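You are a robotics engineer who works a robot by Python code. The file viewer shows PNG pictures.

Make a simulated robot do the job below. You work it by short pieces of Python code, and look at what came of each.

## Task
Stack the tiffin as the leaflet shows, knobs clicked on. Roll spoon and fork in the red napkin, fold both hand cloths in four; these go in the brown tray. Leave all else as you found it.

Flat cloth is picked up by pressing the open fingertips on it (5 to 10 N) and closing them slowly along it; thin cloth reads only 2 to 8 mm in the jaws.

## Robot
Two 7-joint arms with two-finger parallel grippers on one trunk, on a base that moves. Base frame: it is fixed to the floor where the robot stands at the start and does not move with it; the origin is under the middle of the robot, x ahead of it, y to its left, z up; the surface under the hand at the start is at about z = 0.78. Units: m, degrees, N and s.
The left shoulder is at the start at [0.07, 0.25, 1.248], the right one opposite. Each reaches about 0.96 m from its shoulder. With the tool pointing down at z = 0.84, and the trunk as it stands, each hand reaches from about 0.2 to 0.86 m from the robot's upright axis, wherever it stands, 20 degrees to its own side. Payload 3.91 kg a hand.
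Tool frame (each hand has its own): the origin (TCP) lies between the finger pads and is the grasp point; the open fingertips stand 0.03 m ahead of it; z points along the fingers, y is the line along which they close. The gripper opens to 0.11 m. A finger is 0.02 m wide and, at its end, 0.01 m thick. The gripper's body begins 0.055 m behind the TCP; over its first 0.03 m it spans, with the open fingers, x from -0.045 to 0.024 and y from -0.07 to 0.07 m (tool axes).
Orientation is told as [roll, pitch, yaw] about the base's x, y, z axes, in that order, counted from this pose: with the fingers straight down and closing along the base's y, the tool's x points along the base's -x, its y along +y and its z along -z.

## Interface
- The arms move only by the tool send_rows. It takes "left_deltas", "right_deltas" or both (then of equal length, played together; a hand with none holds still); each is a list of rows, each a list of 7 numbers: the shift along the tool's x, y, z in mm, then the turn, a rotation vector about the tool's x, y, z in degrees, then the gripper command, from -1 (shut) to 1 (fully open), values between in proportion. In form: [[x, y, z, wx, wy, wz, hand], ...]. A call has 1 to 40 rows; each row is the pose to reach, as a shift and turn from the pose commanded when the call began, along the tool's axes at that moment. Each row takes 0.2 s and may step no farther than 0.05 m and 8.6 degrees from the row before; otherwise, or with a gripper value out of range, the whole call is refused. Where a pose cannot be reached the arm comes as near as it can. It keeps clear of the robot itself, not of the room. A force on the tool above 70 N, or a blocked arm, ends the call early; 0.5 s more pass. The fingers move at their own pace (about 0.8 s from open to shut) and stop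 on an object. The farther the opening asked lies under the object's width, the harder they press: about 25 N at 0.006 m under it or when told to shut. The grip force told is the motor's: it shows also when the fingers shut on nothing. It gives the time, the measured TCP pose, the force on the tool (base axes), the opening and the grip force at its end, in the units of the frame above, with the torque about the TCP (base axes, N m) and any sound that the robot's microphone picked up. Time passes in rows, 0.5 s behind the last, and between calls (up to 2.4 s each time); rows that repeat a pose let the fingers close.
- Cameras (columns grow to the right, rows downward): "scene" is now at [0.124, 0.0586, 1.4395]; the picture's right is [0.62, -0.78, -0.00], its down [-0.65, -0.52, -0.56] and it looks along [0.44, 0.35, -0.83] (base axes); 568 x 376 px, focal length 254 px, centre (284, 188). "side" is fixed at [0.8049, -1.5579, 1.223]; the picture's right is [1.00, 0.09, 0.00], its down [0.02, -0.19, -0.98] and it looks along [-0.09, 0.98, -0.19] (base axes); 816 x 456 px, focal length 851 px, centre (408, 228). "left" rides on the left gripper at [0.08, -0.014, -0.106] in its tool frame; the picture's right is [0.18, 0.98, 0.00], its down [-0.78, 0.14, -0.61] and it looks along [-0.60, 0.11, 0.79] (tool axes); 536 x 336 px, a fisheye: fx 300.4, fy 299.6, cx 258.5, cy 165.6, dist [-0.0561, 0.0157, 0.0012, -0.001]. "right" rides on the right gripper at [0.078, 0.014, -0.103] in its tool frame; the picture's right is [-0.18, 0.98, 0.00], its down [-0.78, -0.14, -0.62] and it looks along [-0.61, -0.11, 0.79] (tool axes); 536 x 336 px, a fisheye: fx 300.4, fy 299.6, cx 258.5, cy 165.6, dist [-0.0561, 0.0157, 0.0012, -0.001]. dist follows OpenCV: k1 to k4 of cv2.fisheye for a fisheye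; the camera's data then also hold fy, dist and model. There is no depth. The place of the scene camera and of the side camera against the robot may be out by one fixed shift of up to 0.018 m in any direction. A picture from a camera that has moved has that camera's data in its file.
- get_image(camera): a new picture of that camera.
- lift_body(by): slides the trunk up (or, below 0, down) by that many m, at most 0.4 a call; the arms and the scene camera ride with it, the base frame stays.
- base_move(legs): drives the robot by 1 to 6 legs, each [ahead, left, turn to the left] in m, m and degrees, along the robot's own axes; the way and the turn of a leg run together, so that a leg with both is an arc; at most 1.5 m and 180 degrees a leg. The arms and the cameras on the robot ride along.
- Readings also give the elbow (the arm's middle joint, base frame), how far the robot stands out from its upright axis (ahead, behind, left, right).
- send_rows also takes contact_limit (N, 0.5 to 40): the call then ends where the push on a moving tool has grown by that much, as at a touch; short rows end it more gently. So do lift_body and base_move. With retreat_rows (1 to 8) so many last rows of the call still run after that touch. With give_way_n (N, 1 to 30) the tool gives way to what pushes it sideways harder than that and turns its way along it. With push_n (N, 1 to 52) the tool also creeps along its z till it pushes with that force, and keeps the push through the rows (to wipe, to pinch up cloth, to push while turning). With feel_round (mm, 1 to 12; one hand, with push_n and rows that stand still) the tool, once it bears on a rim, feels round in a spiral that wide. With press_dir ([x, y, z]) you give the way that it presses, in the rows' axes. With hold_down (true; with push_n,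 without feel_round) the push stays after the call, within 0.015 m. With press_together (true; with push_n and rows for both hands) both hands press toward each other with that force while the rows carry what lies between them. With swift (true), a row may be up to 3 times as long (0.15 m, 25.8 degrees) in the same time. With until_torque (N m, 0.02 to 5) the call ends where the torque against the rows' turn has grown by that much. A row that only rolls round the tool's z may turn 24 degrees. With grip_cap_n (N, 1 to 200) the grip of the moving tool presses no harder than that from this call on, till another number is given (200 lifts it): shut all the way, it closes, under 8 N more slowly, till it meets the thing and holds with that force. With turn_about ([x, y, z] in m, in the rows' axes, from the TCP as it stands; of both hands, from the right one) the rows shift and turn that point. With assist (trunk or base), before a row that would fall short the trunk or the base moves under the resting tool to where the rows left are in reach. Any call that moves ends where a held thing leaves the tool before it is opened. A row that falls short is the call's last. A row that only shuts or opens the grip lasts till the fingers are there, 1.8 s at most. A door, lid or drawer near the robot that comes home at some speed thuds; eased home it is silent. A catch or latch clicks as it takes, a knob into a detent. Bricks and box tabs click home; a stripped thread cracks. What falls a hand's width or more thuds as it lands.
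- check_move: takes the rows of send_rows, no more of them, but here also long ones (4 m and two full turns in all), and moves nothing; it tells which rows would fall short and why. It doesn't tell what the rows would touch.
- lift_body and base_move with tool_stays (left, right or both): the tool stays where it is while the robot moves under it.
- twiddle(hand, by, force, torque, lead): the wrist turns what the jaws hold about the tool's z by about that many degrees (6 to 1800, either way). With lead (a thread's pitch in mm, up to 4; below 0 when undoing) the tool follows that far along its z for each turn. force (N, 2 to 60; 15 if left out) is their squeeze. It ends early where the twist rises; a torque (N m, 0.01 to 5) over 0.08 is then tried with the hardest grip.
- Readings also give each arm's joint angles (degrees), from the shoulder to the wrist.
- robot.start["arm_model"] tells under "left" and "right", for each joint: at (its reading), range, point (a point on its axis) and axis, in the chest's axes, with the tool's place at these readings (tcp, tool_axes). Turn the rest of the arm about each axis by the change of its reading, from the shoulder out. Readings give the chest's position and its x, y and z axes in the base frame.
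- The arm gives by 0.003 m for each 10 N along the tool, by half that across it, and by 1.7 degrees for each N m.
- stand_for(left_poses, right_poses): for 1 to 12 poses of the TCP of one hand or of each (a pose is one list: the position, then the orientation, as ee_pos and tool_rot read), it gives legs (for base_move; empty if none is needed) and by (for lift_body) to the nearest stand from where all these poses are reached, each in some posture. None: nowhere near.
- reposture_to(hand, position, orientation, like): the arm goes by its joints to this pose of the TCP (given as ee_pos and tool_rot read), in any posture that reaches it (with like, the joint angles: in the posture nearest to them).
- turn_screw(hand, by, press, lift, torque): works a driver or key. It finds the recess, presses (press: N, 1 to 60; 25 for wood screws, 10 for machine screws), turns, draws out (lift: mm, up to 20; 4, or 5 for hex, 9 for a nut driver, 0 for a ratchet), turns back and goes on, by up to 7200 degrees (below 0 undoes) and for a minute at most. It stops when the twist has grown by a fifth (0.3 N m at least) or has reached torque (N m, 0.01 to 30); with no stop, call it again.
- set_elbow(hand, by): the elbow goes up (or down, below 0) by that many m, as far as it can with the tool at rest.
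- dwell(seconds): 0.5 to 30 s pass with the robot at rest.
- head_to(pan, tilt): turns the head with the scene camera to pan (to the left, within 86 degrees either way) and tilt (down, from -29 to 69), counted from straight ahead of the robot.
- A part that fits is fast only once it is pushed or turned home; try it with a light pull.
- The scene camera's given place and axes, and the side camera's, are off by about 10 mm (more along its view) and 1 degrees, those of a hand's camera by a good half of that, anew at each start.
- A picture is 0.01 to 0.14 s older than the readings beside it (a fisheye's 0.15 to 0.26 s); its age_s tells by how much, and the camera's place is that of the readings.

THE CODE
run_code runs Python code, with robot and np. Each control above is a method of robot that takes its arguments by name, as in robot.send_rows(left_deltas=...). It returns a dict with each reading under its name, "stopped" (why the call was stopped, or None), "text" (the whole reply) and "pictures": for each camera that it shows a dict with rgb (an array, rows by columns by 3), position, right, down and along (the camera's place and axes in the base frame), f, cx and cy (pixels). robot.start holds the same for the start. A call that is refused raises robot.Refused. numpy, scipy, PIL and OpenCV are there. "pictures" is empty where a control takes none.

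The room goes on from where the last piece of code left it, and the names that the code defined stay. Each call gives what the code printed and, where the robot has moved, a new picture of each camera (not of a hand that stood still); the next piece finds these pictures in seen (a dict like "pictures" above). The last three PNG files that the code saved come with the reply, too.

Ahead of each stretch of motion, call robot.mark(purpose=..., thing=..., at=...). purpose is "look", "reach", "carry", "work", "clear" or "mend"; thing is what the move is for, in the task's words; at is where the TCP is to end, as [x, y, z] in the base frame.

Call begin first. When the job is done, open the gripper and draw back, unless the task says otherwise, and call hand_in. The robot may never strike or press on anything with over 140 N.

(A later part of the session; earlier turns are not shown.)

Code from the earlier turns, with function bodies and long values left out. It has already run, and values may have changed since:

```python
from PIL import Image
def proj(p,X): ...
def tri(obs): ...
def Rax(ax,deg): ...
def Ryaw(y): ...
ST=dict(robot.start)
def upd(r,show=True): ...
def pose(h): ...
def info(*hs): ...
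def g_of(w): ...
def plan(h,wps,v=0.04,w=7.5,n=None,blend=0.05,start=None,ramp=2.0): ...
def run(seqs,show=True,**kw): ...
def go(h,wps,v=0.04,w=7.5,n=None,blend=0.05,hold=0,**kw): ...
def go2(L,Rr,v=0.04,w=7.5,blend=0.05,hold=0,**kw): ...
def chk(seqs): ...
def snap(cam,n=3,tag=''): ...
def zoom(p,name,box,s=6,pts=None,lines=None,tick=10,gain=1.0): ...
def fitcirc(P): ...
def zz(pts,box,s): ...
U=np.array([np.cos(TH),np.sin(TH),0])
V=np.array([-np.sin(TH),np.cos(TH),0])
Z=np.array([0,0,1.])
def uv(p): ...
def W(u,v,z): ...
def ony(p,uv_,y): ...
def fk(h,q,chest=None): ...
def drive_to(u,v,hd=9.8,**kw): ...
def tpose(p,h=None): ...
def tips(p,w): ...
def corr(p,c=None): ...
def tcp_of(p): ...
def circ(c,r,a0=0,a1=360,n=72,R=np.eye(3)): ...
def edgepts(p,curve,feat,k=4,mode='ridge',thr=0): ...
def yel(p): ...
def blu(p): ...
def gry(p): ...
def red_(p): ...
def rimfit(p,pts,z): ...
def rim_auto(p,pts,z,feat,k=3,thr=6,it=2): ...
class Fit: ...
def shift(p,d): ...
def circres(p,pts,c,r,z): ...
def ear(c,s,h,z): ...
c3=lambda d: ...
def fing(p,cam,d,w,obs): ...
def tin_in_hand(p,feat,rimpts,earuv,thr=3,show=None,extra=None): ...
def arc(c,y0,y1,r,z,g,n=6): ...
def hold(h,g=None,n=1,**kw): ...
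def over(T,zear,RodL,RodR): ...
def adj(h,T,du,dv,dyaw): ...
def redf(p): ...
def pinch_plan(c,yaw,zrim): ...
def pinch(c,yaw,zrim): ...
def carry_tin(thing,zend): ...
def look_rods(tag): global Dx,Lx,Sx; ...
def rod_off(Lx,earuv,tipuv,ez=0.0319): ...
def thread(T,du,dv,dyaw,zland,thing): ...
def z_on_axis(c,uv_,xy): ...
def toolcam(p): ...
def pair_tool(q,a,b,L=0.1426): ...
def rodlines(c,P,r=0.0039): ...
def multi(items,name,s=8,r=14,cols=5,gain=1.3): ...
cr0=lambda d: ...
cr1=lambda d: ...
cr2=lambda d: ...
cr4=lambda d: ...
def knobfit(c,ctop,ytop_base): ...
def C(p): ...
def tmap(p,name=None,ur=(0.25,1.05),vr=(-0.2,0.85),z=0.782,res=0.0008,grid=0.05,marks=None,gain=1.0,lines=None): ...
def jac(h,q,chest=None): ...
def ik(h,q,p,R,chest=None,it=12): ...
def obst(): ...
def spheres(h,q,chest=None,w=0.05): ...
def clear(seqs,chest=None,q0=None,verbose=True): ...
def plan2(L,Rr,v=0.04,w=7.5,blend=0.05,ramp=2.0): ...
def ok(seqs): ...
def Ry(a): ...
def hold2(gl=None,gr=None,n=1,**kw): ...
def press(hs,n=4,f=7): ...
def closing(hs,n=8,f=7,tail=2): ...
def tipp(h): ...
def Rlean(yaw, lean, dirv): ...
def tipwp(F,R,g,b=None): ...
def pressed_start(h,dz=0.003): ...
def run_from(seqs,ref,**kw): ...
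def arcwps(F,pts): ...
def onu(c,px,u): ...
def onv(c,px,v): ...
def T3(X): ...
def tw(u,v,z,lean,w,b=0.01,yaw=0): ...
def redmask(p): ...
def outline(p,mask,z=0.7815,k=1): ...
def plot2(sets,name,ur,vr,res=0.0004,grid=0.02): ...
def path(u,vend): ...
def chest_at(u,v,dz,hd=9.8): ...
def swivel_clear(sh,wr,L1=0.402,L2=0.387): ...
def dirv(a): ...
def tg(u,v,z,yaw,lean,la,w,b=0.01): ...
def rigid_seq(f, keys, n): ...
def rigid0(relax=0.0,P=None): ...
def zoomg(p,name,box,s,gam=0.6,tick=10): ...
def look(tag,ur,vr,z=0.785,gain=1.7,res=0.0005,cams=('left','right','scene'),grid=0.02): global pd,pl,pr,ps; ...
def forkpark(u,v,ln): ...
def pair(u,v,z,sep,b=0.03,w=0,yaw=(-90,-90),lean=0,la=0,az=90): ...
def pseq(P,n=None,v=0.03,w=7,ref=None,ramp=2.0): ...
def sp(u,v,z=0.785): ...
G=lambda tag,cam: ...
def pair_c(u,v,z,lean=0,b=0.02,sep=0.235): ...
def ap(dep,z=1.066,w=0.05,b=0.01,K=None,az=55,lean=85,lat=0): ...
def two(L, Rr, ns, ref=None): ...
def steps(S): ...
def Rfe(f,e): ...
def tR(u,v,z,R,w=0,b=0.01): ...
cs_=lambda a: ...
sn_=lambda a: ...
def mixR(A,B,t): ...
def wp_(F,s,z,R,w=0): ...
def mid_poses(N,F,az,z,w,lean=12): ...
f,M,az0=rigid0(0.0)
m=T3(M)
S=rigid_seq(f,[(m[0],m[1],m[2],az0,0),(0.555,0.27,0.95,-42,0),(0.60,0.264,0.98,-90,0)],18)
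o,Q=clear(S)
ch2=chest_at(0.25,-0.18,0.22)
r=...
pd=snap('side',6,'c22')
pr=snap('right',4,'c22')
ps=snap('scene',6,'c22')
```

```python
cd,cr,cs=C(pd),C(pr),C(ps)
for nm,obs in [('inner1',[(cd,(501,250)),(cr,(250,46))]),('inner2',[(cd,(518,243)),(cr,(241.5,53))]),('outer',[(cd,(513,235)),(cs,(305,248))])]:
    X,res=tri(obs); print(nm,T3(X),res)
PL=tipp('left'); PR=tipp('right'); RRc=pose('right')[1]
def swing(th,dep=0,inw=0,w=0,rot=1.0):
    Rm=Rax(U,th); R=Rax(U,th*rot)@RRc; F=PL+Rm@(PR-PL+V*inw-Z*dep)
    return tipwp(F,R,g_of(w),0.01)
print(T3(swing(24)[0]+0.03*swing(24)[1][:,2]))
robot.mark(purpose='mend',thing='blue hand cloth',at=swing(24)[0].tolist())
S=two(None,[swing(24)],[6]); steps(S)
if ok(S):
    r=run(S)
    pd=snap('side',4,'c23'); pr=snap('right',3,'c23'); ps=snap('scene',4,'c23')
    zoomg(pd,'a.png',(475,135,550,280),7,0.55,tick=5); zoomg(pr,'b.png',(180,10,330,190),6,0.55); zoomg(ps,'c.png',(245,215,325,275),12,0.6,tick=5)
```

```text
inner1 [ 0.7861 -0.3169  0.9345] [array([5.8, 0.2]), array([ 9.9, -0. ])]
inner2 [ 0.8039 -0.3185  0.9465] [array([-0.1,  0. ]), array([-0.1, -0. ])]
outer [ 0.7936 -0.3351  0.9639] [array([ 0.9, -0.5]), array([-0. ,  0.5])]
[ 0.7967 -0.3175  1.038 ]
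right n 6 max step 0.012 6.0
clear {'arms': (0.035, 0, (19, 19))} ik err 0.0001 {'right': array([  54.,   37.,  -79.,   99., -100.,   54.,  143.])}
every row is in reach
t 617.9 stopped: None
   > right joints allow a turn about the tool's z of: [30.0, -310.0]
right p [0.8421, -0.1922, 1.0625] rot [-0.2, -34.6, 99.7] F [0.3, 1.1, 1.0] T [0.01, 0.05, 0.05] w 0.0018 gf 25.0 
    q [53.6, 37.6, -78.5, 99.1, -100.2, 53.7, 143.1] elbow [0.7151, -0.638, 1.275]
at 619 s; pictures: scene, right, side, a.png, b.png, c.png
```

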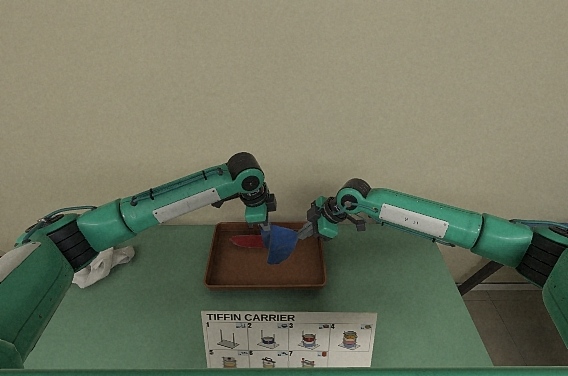

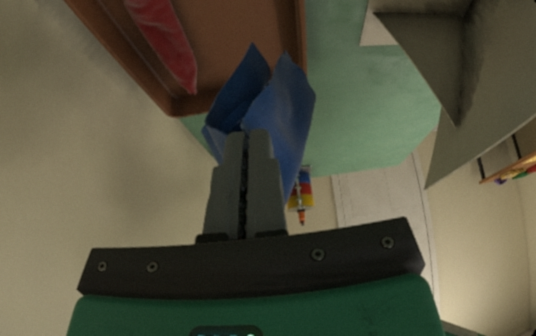

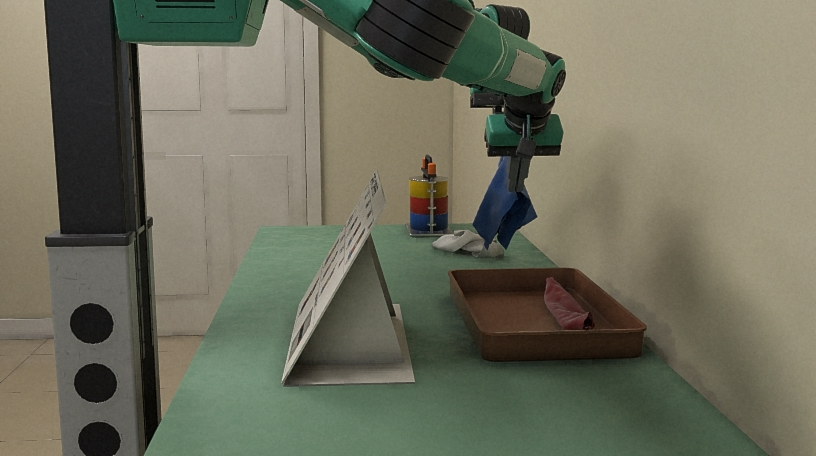

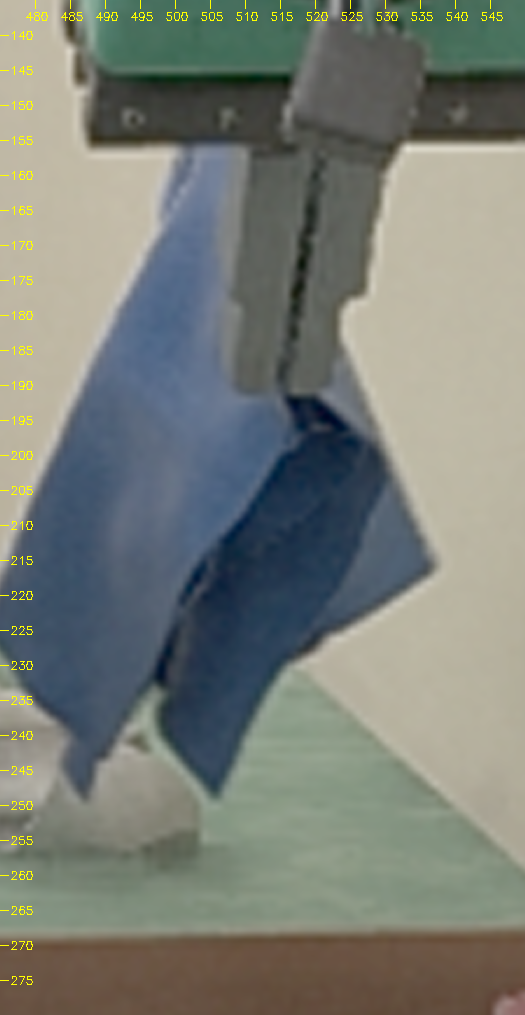

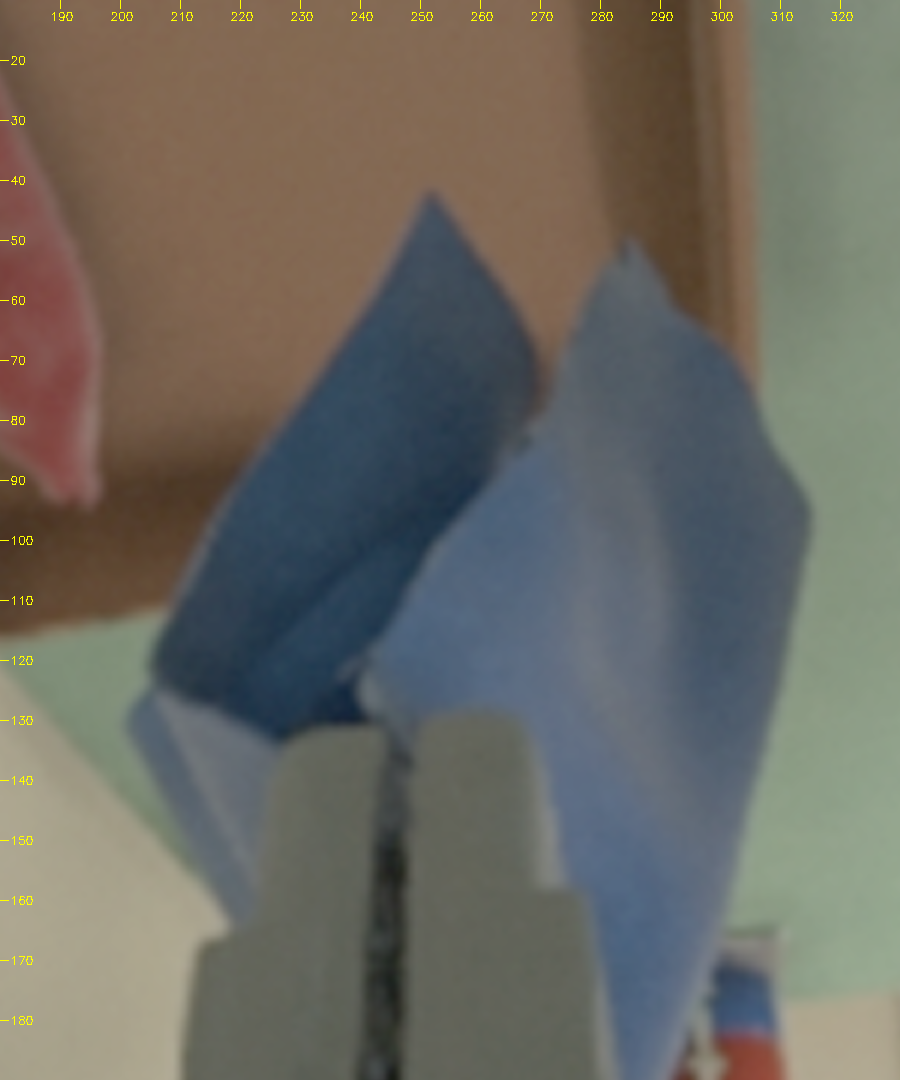

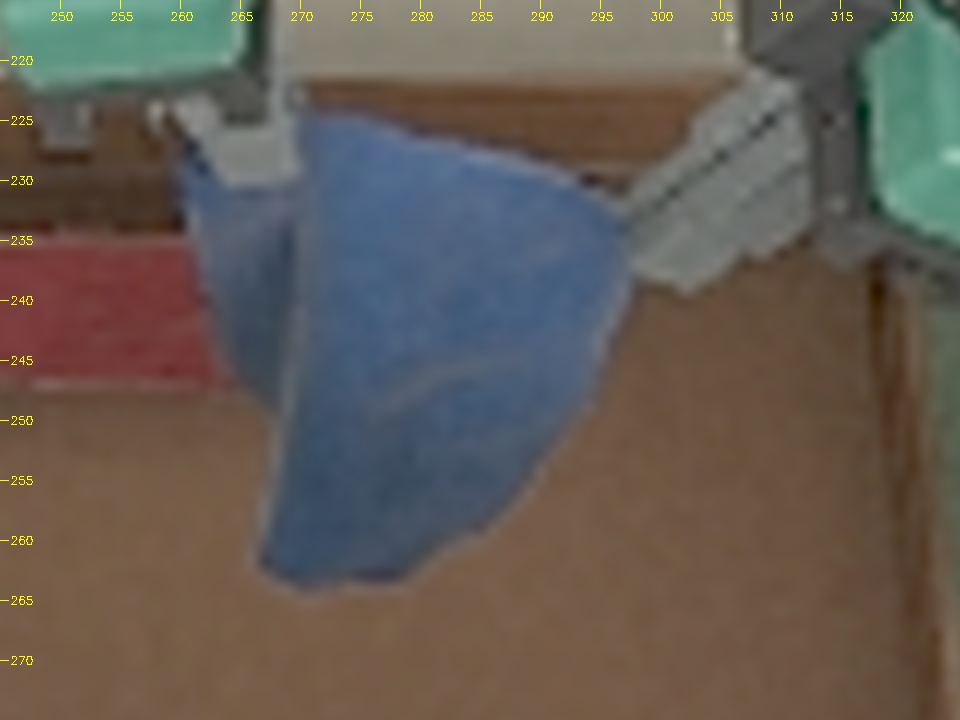

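```python
a=swing(24,0.004,0.002,0.045); b=swing(25,0.030,0.012,0.045)
a=(a[0]+U*0.003,a[1],a[2]); b=(b[0]+U*0.005,b[1],b[2])
robot.mark(purpose='mend',thing='blue hand cloth',at=b[0].tolist())
S=two(None,[a,b],[2,3]); steps(S)
if ok(S):
    r=run(S)
    pd=snap('side',4,'c24'); pr=snap('right',3,'c24'); ps=snap('scene',4,'c24')
    zoomg(pd,'a.png',(475,135,550,280),7,0.55,tick=5); zoomg(pr,'b.png',(170,30,330,240),5,0.55); zoomg(ps,'c.png',(245,215,325,275),12,0.6,tick=5)
```

```text
right n 5 max step 0.015 0.5
clear {'arms': (0.071, 4, (19, 19))} ik err 0.0001 {'right': array([  52.,   34.,  -79.,   94., -101.,   52.,  142.])}
every row is in reach
t 620.4 stopped: None
   > right joints allow a turn about the tool's z of: [30.0, -310.0]
right p [0.8425, -0.1696, 1.0388] rot [0.4, -35.1, 99.5] F [0.8, -0.2, 0.2] T [0.02, 0.08, 0.04] w 0.0444 gf 0.0 
    q [52.2, 33.9, -79.0, 94.8, -100.9, 52.3, 142.0] elbow [0.7179, -0.615, 1.2601]
at 621 s; pictures: scene, right, side, a.png, b.png, c.png
```

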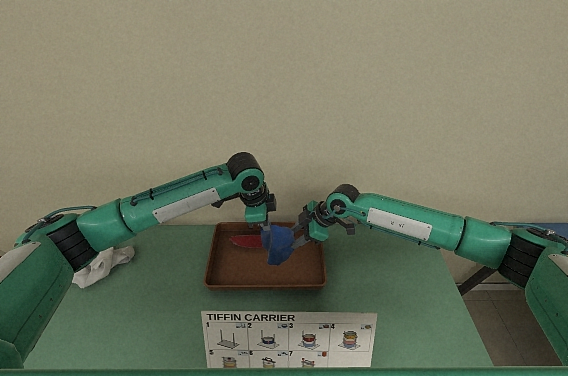

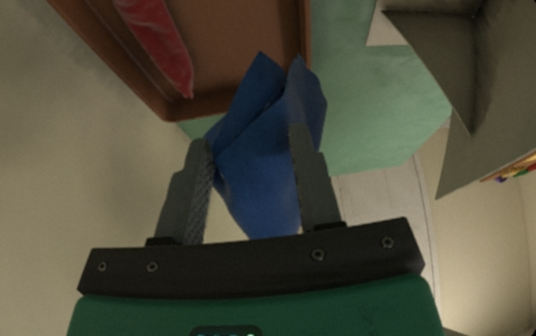

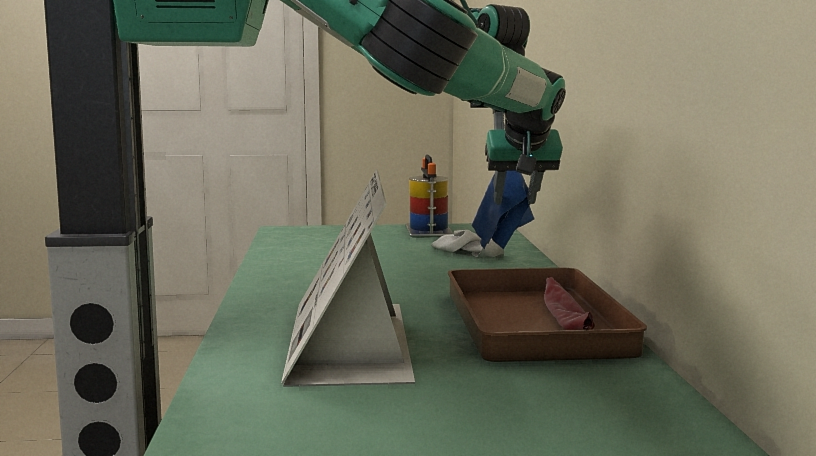

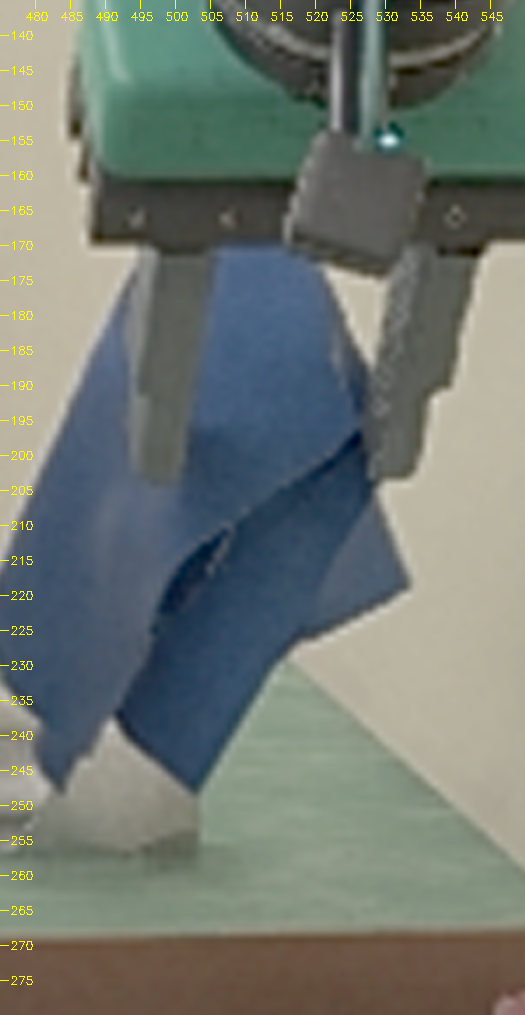

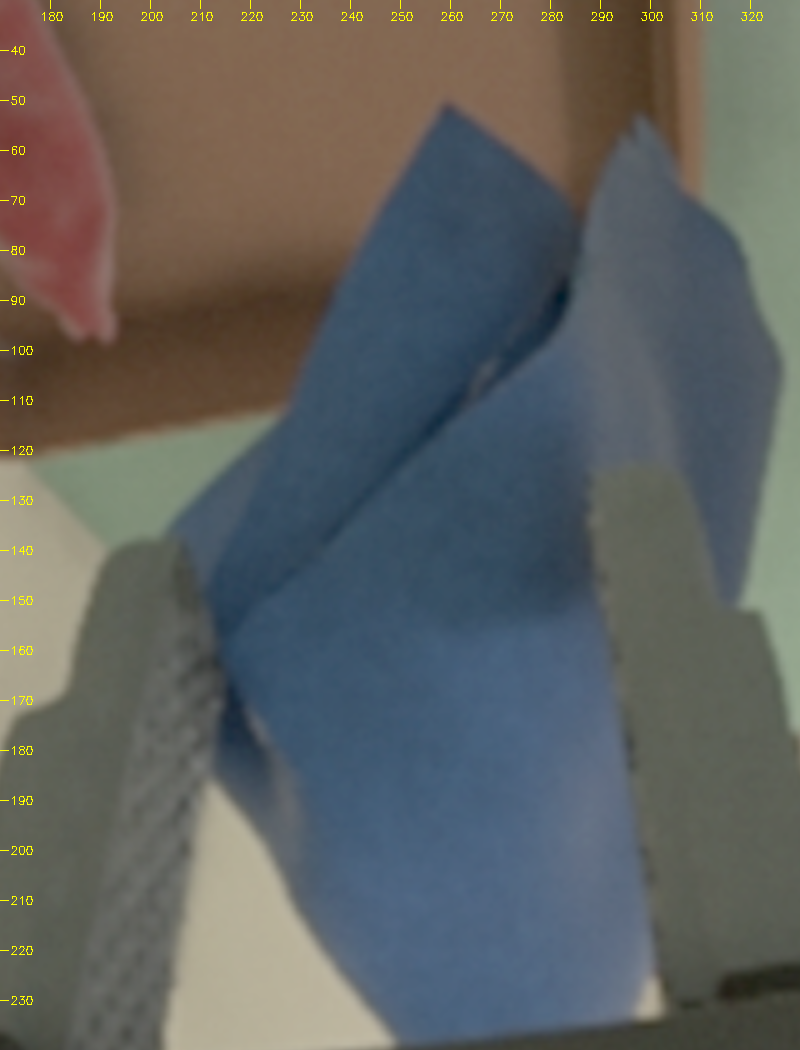

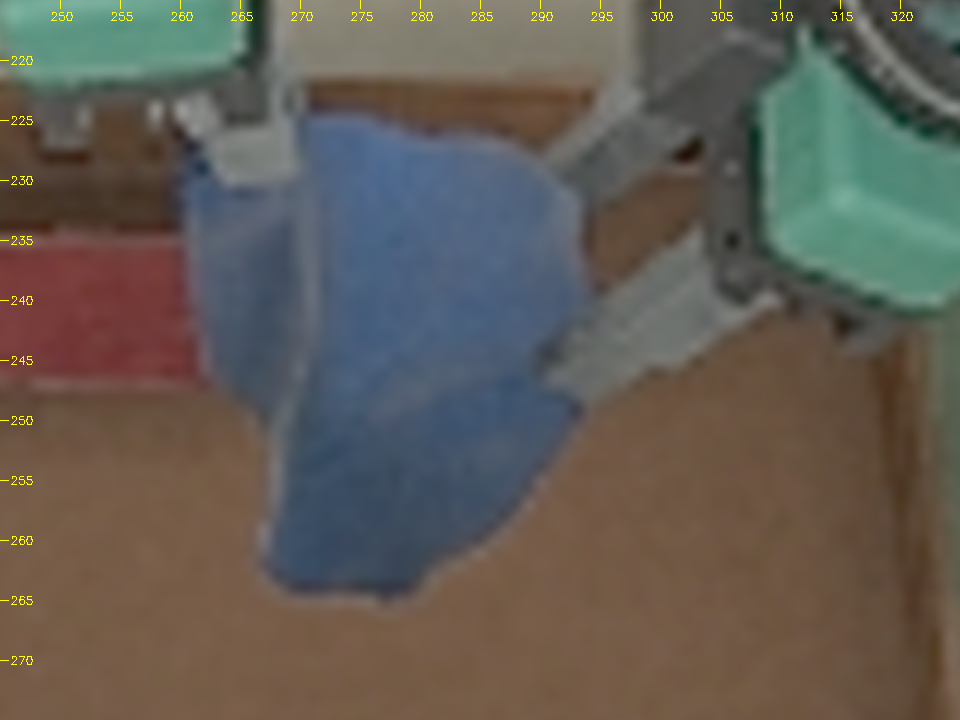

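```python
cd,cr,cs=C(pd),C(pr),C(ps); t,R=pose('right')
for nm,obs in [('ridge end',[(cd,(526.5,196)),(cr,(215,158))]),('ridge end s',[(cs,(293,232)),(cr,(215,158))]),('near edge',[(cd,(508,210)),(cr,(262,112))]),('near edge2',[(cd,(500,216)),(cr,(283,97))]),('near corner',[(cd,(484,248)),(cr,(298,53))]),('far corner',[(cd,(503,248)),(cr,(259,50.5))]),('far fold end',[(cd,(533.5,218.5)),(cr,(203,137))])]:
    X,res=tri(obs); print(nm,T3(X),res,'tool',R.T@(X-t),'scene',proj(cs,X))
print(T3(tipp('right')),T3(tipp('left')),R.T@U,R.T@V,R.T@Z)
pl=snap('left',3,'c24'); zoomg(pl,'a.png',(130,0,400,240),4,0.55)
```

```text
ridge end [ 0.8205 -0.2995  1.0209] [array([-0.1, -0. ]), array([-0.2, -0.2])] tool [ 0.0012 -0.0192  0.0209] scene [293.8769 231.4026]
ridge end s [ 0.8202 -0.2968  1.0196] [array([ 0. , -0.3]), array([ 1.3, -0.9])] tool [-0.0003 -0.019   0.0235] scene [293.008  231.6942]
near edge [ 0.7906 -0.3002  0.9981] [array([0.2, 0.1]), array([0.8, 0.1])] tool [0.015  0.0105 0.0393] scene [294.2297 243.806 ]
near edge2 [ 0.7778 -0.2959  0.9878] [array([-0.1, -0. ]), array([-0.1, -0.1])] tool [0.0175 0.0232 0.0502] scene [292.8824 249.2558]
near corner [ 0.7587 -0.2567  0.9262] [array([0.1, 0. ]), array([0.2, 0. ])] tool [0.0209 0.0421 0.1233] scene [280.3425 264.4444]
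far corner [ 0.7889 -0.2703  0.9284] [array([0.1, 0. ]), array([ 0.4, -0. ])] tool [0.0306 0.0118 0.1135] scene [284.5947 255.4078]
far fold end [ 0.8525 -0.2145  0.9684] [array([ 0. , -0.1]), array([ 0.1, -0.2])] tool [-0.0384 -0.0515  0.1126] scene [267.6078 232.0961]
[ 0.8012 -0.2933  1.0143] [ 0.7976 -0.2232  1.0809] [-0.0043 -1.     -0.004 ] [-0.8181  0.0012  0.575 ] [-0.575   0.0057 -0.8181]
at 621 s; pictures: a.png
```

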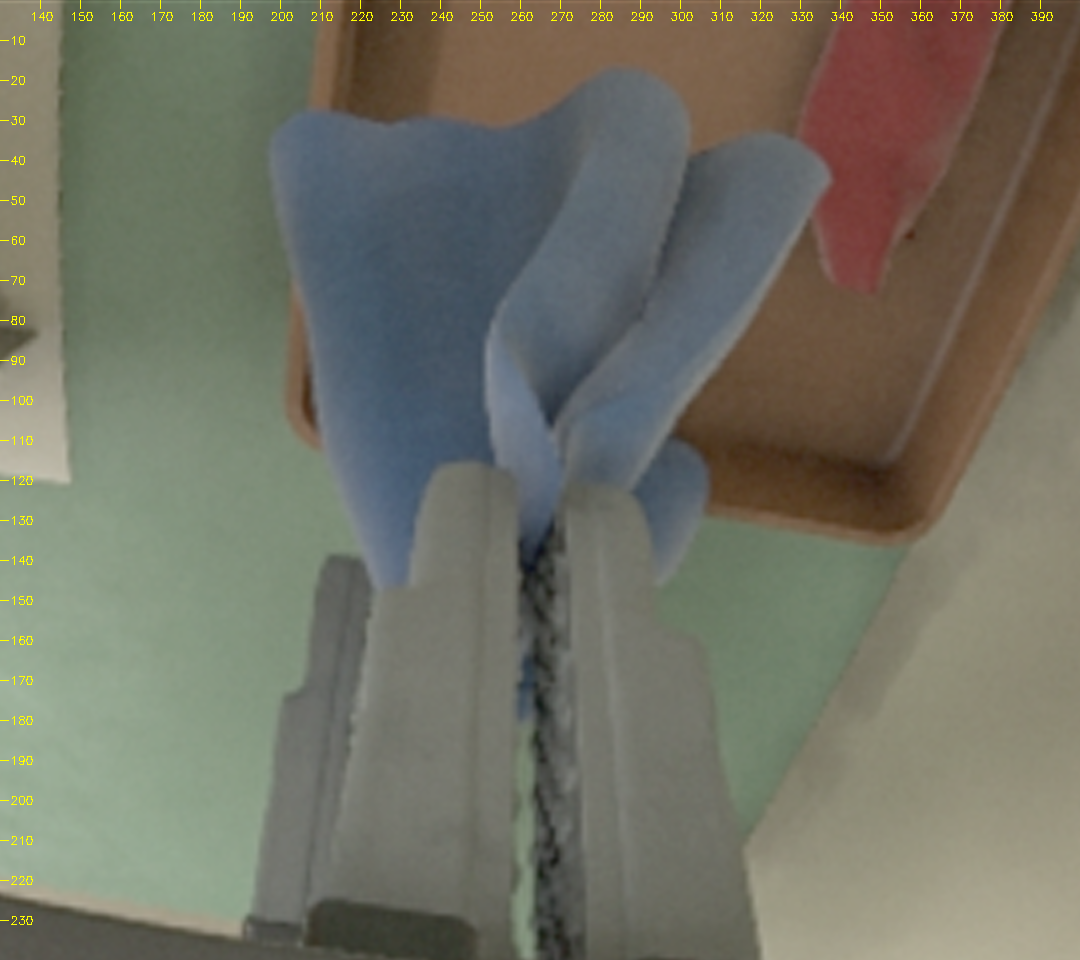

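```python
t,R=pose('right')
a=(t+R@np.array([0,-0.012,0.0]),R,g_of(0.06)); b=(t+R@np.array([-0.015,-0.012,0.013]),R,g_of(0.06))
robot.mark(purpose='mend',thing='blue hand cloth',at=b[0].tolist())
S=two(None,[a,b],[2,2]); S['right']+=[(b[0],R,g) for g in np.linspace(g_of(0.06),-1,5)[1:]]+[(b[0],R,-1)]*3
if ok(S):
    r=run(S)
    pd=snap('side',4,'c25'); pr=snap('right',3,'c25'); ps=snap('scene',4,'c25')
    zoomg(pd,'a.png',(475,135,550,280),7,0.55,tick=5); zoomg(pr,'b.png',(170,30,330,240),5,0.55); zoomg(ps,'c.png',(245,215,325,275),12,0.6,tick=5)
```

```text
clear {'arms': (0.053, 3, (30, 19))} ik err 0.0002 {'right': array([  53.,   30.,  -79.,   91., -101.,   53.,  142.])}
every row is in reach
t 629.8 stopped: None
   > right joints allow a turn about the tool's z of: [30.0, -310.0]
right p [0.8511, -0.1488, 1.0375] rot [0.4, -35.1, 99.4] F [0.3, 0.2, 0.0] T [0.0, 0.04, 0.01] w 0.0046 gf 4.4 
    q [52.7, 30.7, -78.9, 91.6, -100.9, 52.8, 142.0] elbow [0.7249, -0.5942, 1.256]
at 630 s; pictures: scene, right, side, a.png, b.png, c.png
```

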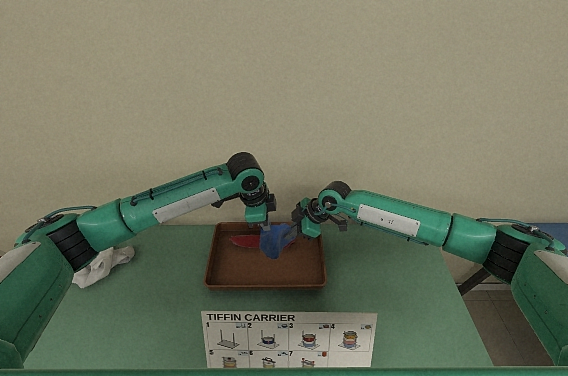

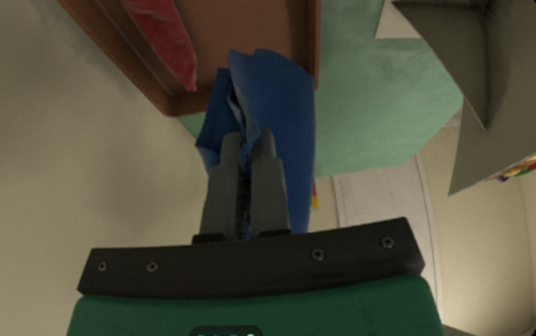

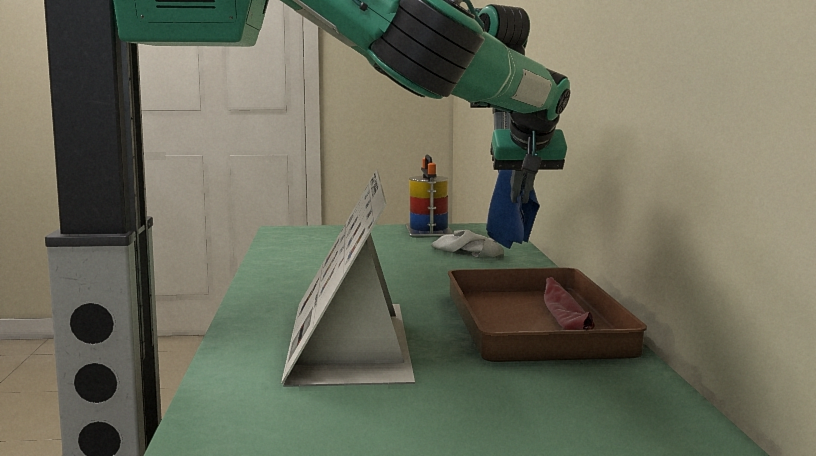

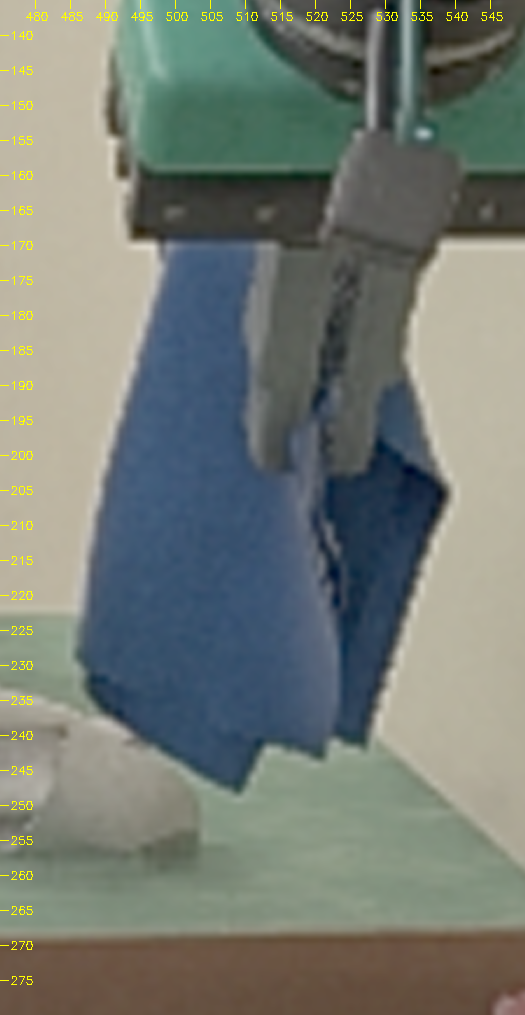

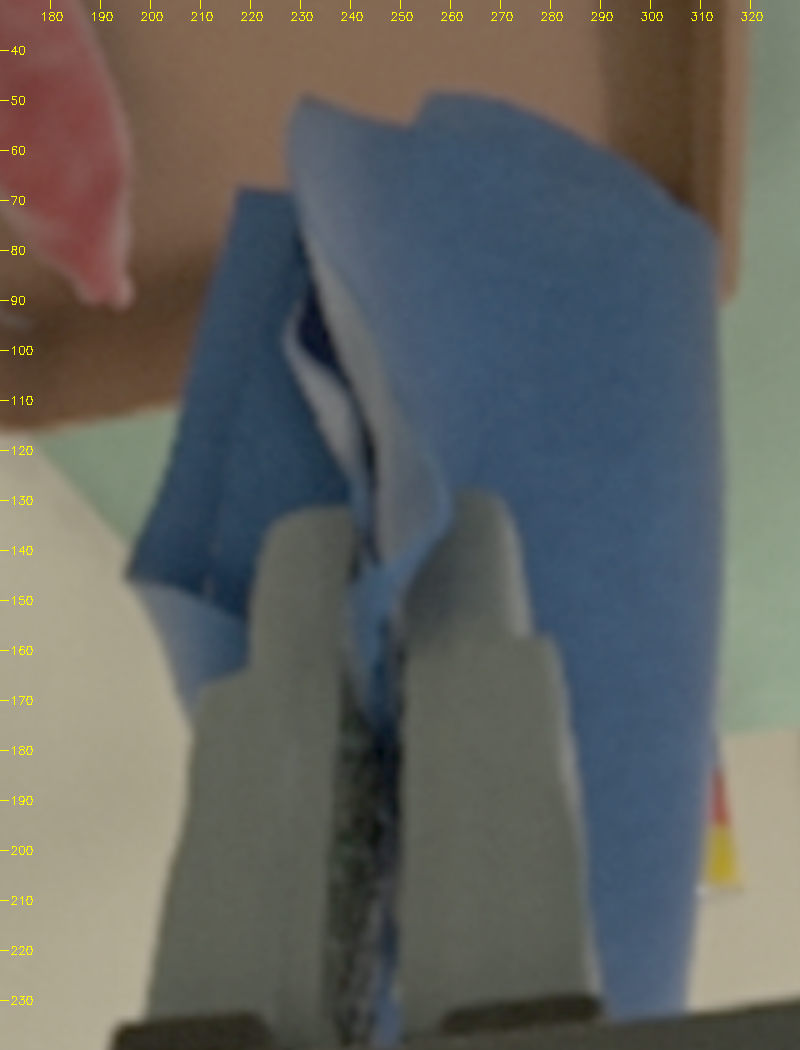

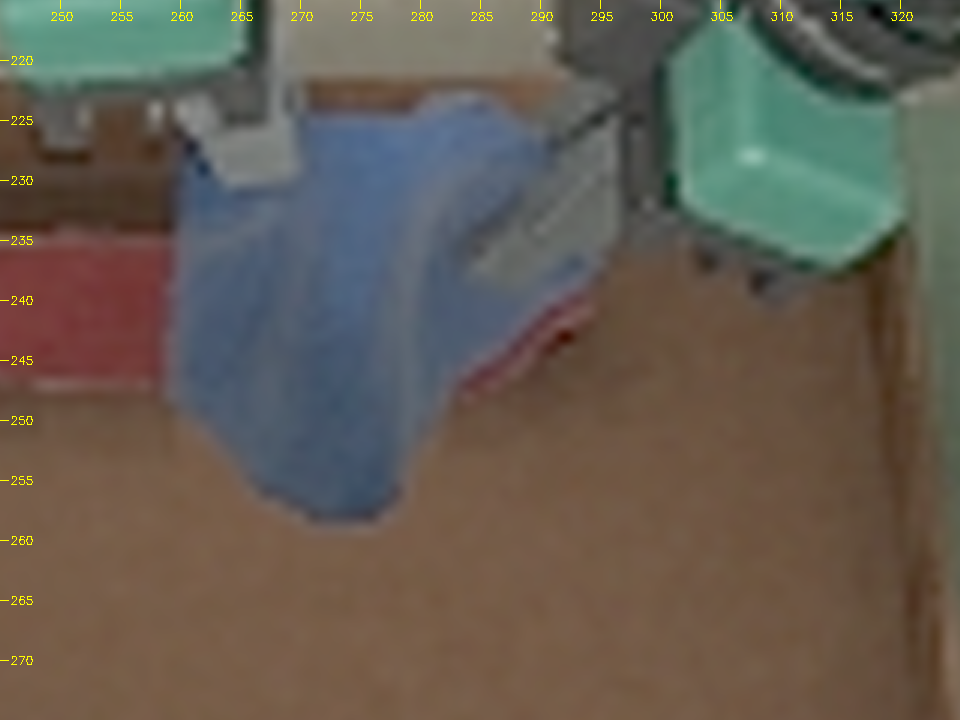

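```python
PL=tipp('left'); pl_=T3(PL); Rn=Rax(U,4)@RRc
mid=tipwp(W(pl_[0]+0.006,pl_[1]-0.082,pl_[2]-0.04),mixR(pose('right')[1],Rn,0.5),-1); end=tipwp(W(pl_[0],pl_[1]-0.094,pl_[2]-0.008),Rn,-1)
robot.mark(purpose='mend',thing='blue hand cloth',at=end[0].tolist())
S=two(None,[mid,end],[4,4]); steps(S)
if ok(S):
    r=run(S); info('left')
    pd=snap('side',4,'c26'); pr=snap('right',3,'c26'); ps=snap('scene',4,'c26'); pl=snap('left',2,'c26')
    zoomg(pd,'a.png',(475,135,550,280),7,0.55,tick=5); zoomg(pr,'b.png',(170,10,330,220),5,0.55); zoomg(ps,'c.png',(245,215,325,275),12,0.6,tick=5)
```

```text
right n 8 max step 0.014 3.5
clear {'arms': (0.032, 7, (19, 19))} ik err 0.0001 {'right': array([  64.,   31.,  -84.,  101., -108.,   73.,  159.])}
every row is in reach
t 631.8 stopped: None
   > right joints allow a turn about the tool's z of: [10.0, -330.0]
right p [0.8408, -0.184, 1.1014] rot [0.0, -14.4, 99.5] F [0.2, 2.9, -1.3] T [-0.01, 0.09, 0.0] w 0.0044 gf 3.2 
    q [64.5, 31.2, -84.3, 101.3, -108.0, 73.0, 159.4] elbow [0.7599, -0.591, 1.3172]
left p [0.8232, -0.0796, 1.1108] rot [0.0, -10.2, -80.6] F [1.0, -3.1, 1.5] T [-0.05, 0.05, 0.02] w 0.004 gf 25.0 
    q [56.1, 27.6, -71.7, 101.0, 64.8, -86.8, -23.7] elbow [0.5959, 0.2518, 1.269]
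at 632 s; pictures: scene, right, side, a.png, b.png, c.png
```

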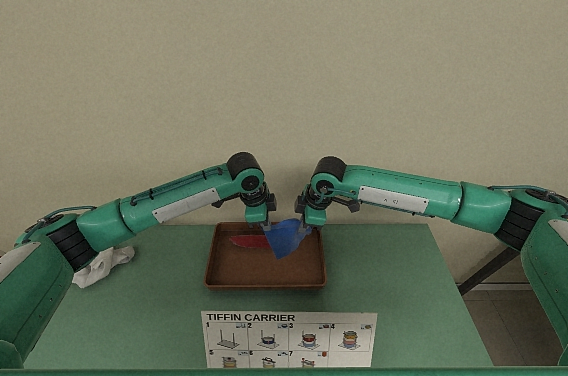

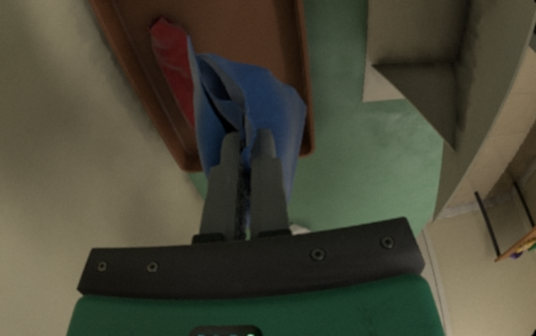

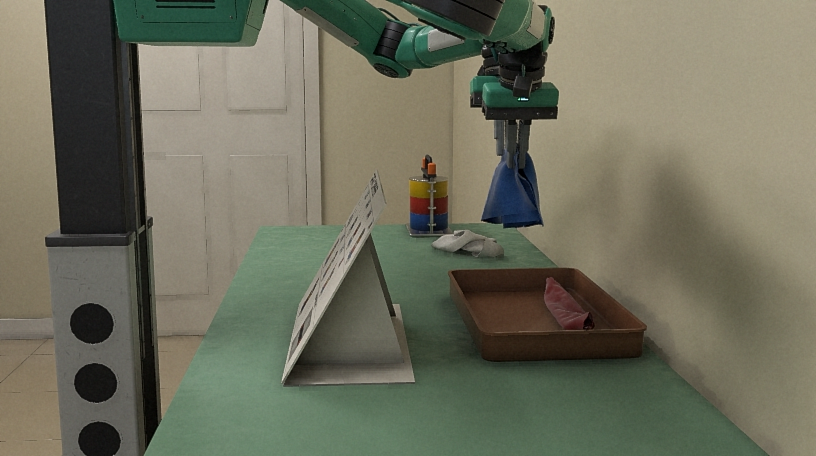

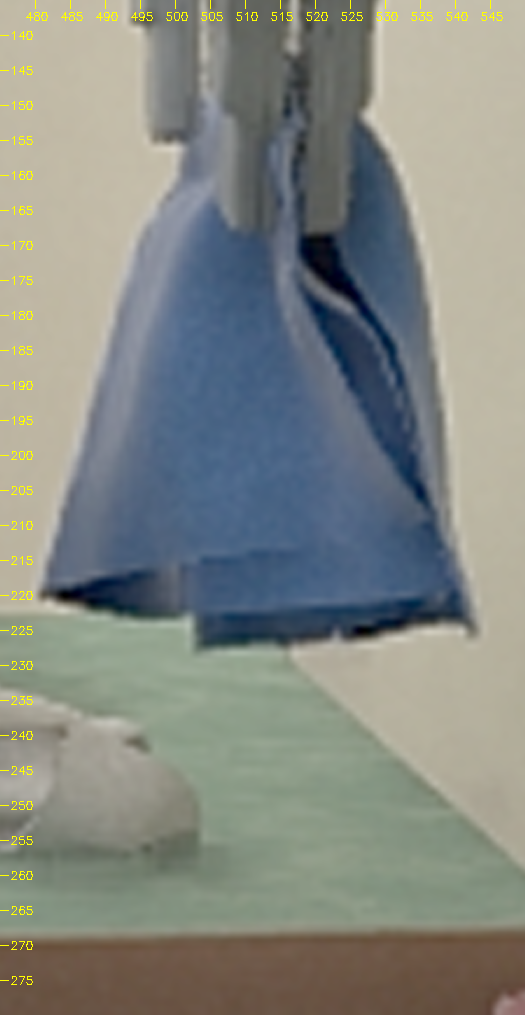

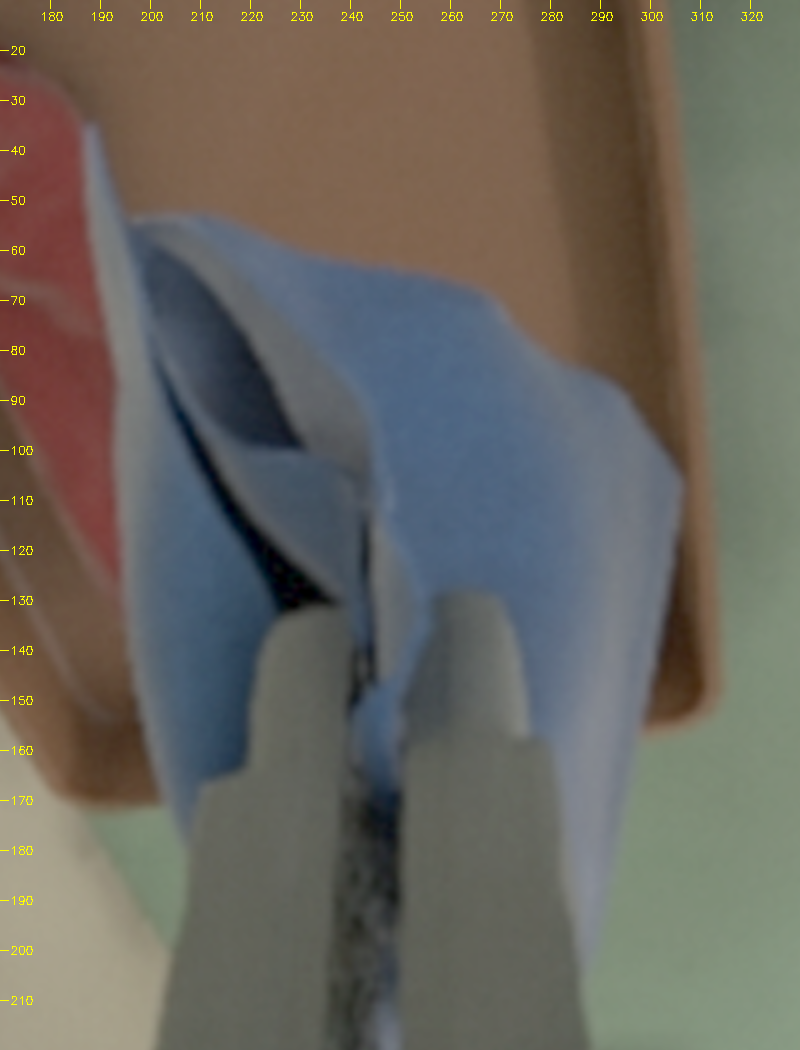

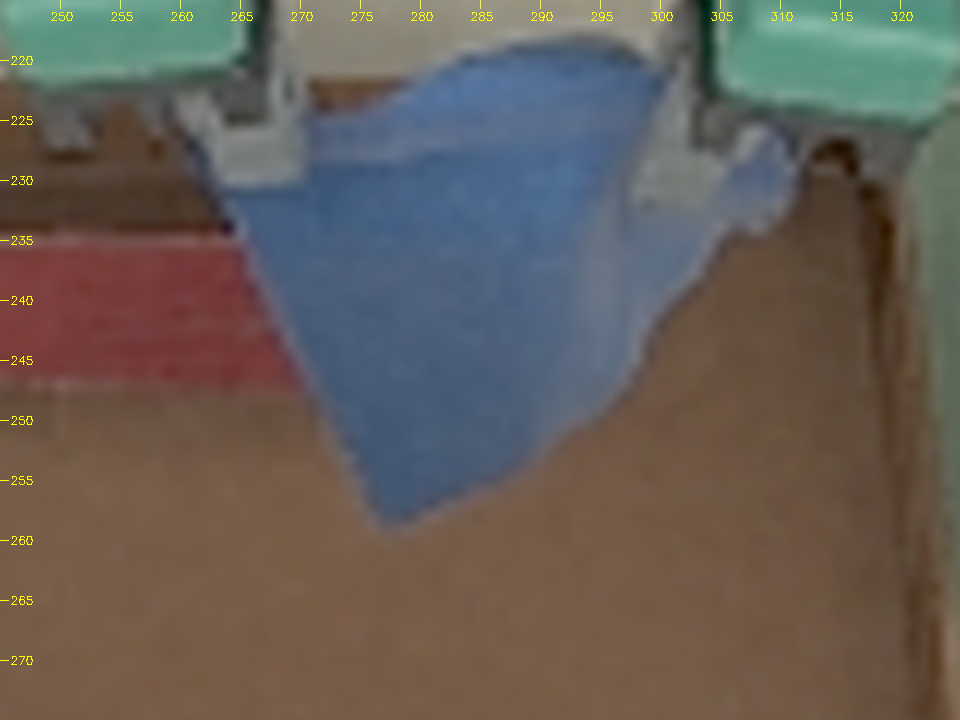

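```python
Rn=Rax(U,13)@RRc
end=tipwp(W(pl_[0]+0.003,pl_[1]-0.083,pl_[2]-0.027),Rn,-1)
robot.mark(purpose='mend',thing='blue hand cloth',at=end[0].tolist())
S=two(None,[end],[4]); steps(S)
if ok(S):
    r=run(S); info('left')
    pd=snap('side',4,'c27'); pr=snap('right',3,'c27'); ps=snap('scene',4,'c27'); pl=snap('left',2,'c27')
    zoomg(pd,'a.png',(475,135,550,280),7,0.55,tick=5); zoomg(ps,'c.png',(245,215,325,275),12,0.6,tick=5)
    Image.fromarray((255*(np.hstack([pl['rgb'][0:200,170:370],pr['rgb'][0:200,150:350]])/255.)**0.55).astype(np.uint8)).resize((1600,800),Image.BICUBIC).save('b.png')
```

```text
right n 4 max step 0.008 3.4
clear {'arms': (0.033, 0, (19, 19))} ik err 0.0001 {'right': array([  60.,   33.,  -82.,   99., -106.,   64.,  154.])}
every row is in reach
t 633.0 stopped: None
   > right joints allow a turn about the tool's z of: [20.0, -320.0]
right p [0.8435, -0.1771, 1.0822] rot [-0.2, -23.5, 100.0] F [0.5, -0.2, -0.1] T [0.03, 0.06, 0.02] w 0.0044 gf 3.4 
    q [59.8, 33.0, -81.8, 99.7, -106.2, 64.3, 153.3] elbow [0.7441, -0.6049, 1.2959]
left p [0.8232, -0.0787, 1.1102] rot [0.0, -10.0, -80.5] F [0.6, -0.3, 0.6] T [0.06, 0.08, 0.03] w 0.004 gf 25.3 
    q [56.1, 27.6, -71.8, 101.0, 64.7, -87.0, -23.6] elbow [0.5961, 0.252, 1.27]
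at 633 s; pictures: scene, right, side, a.png, c.png, b.png
```

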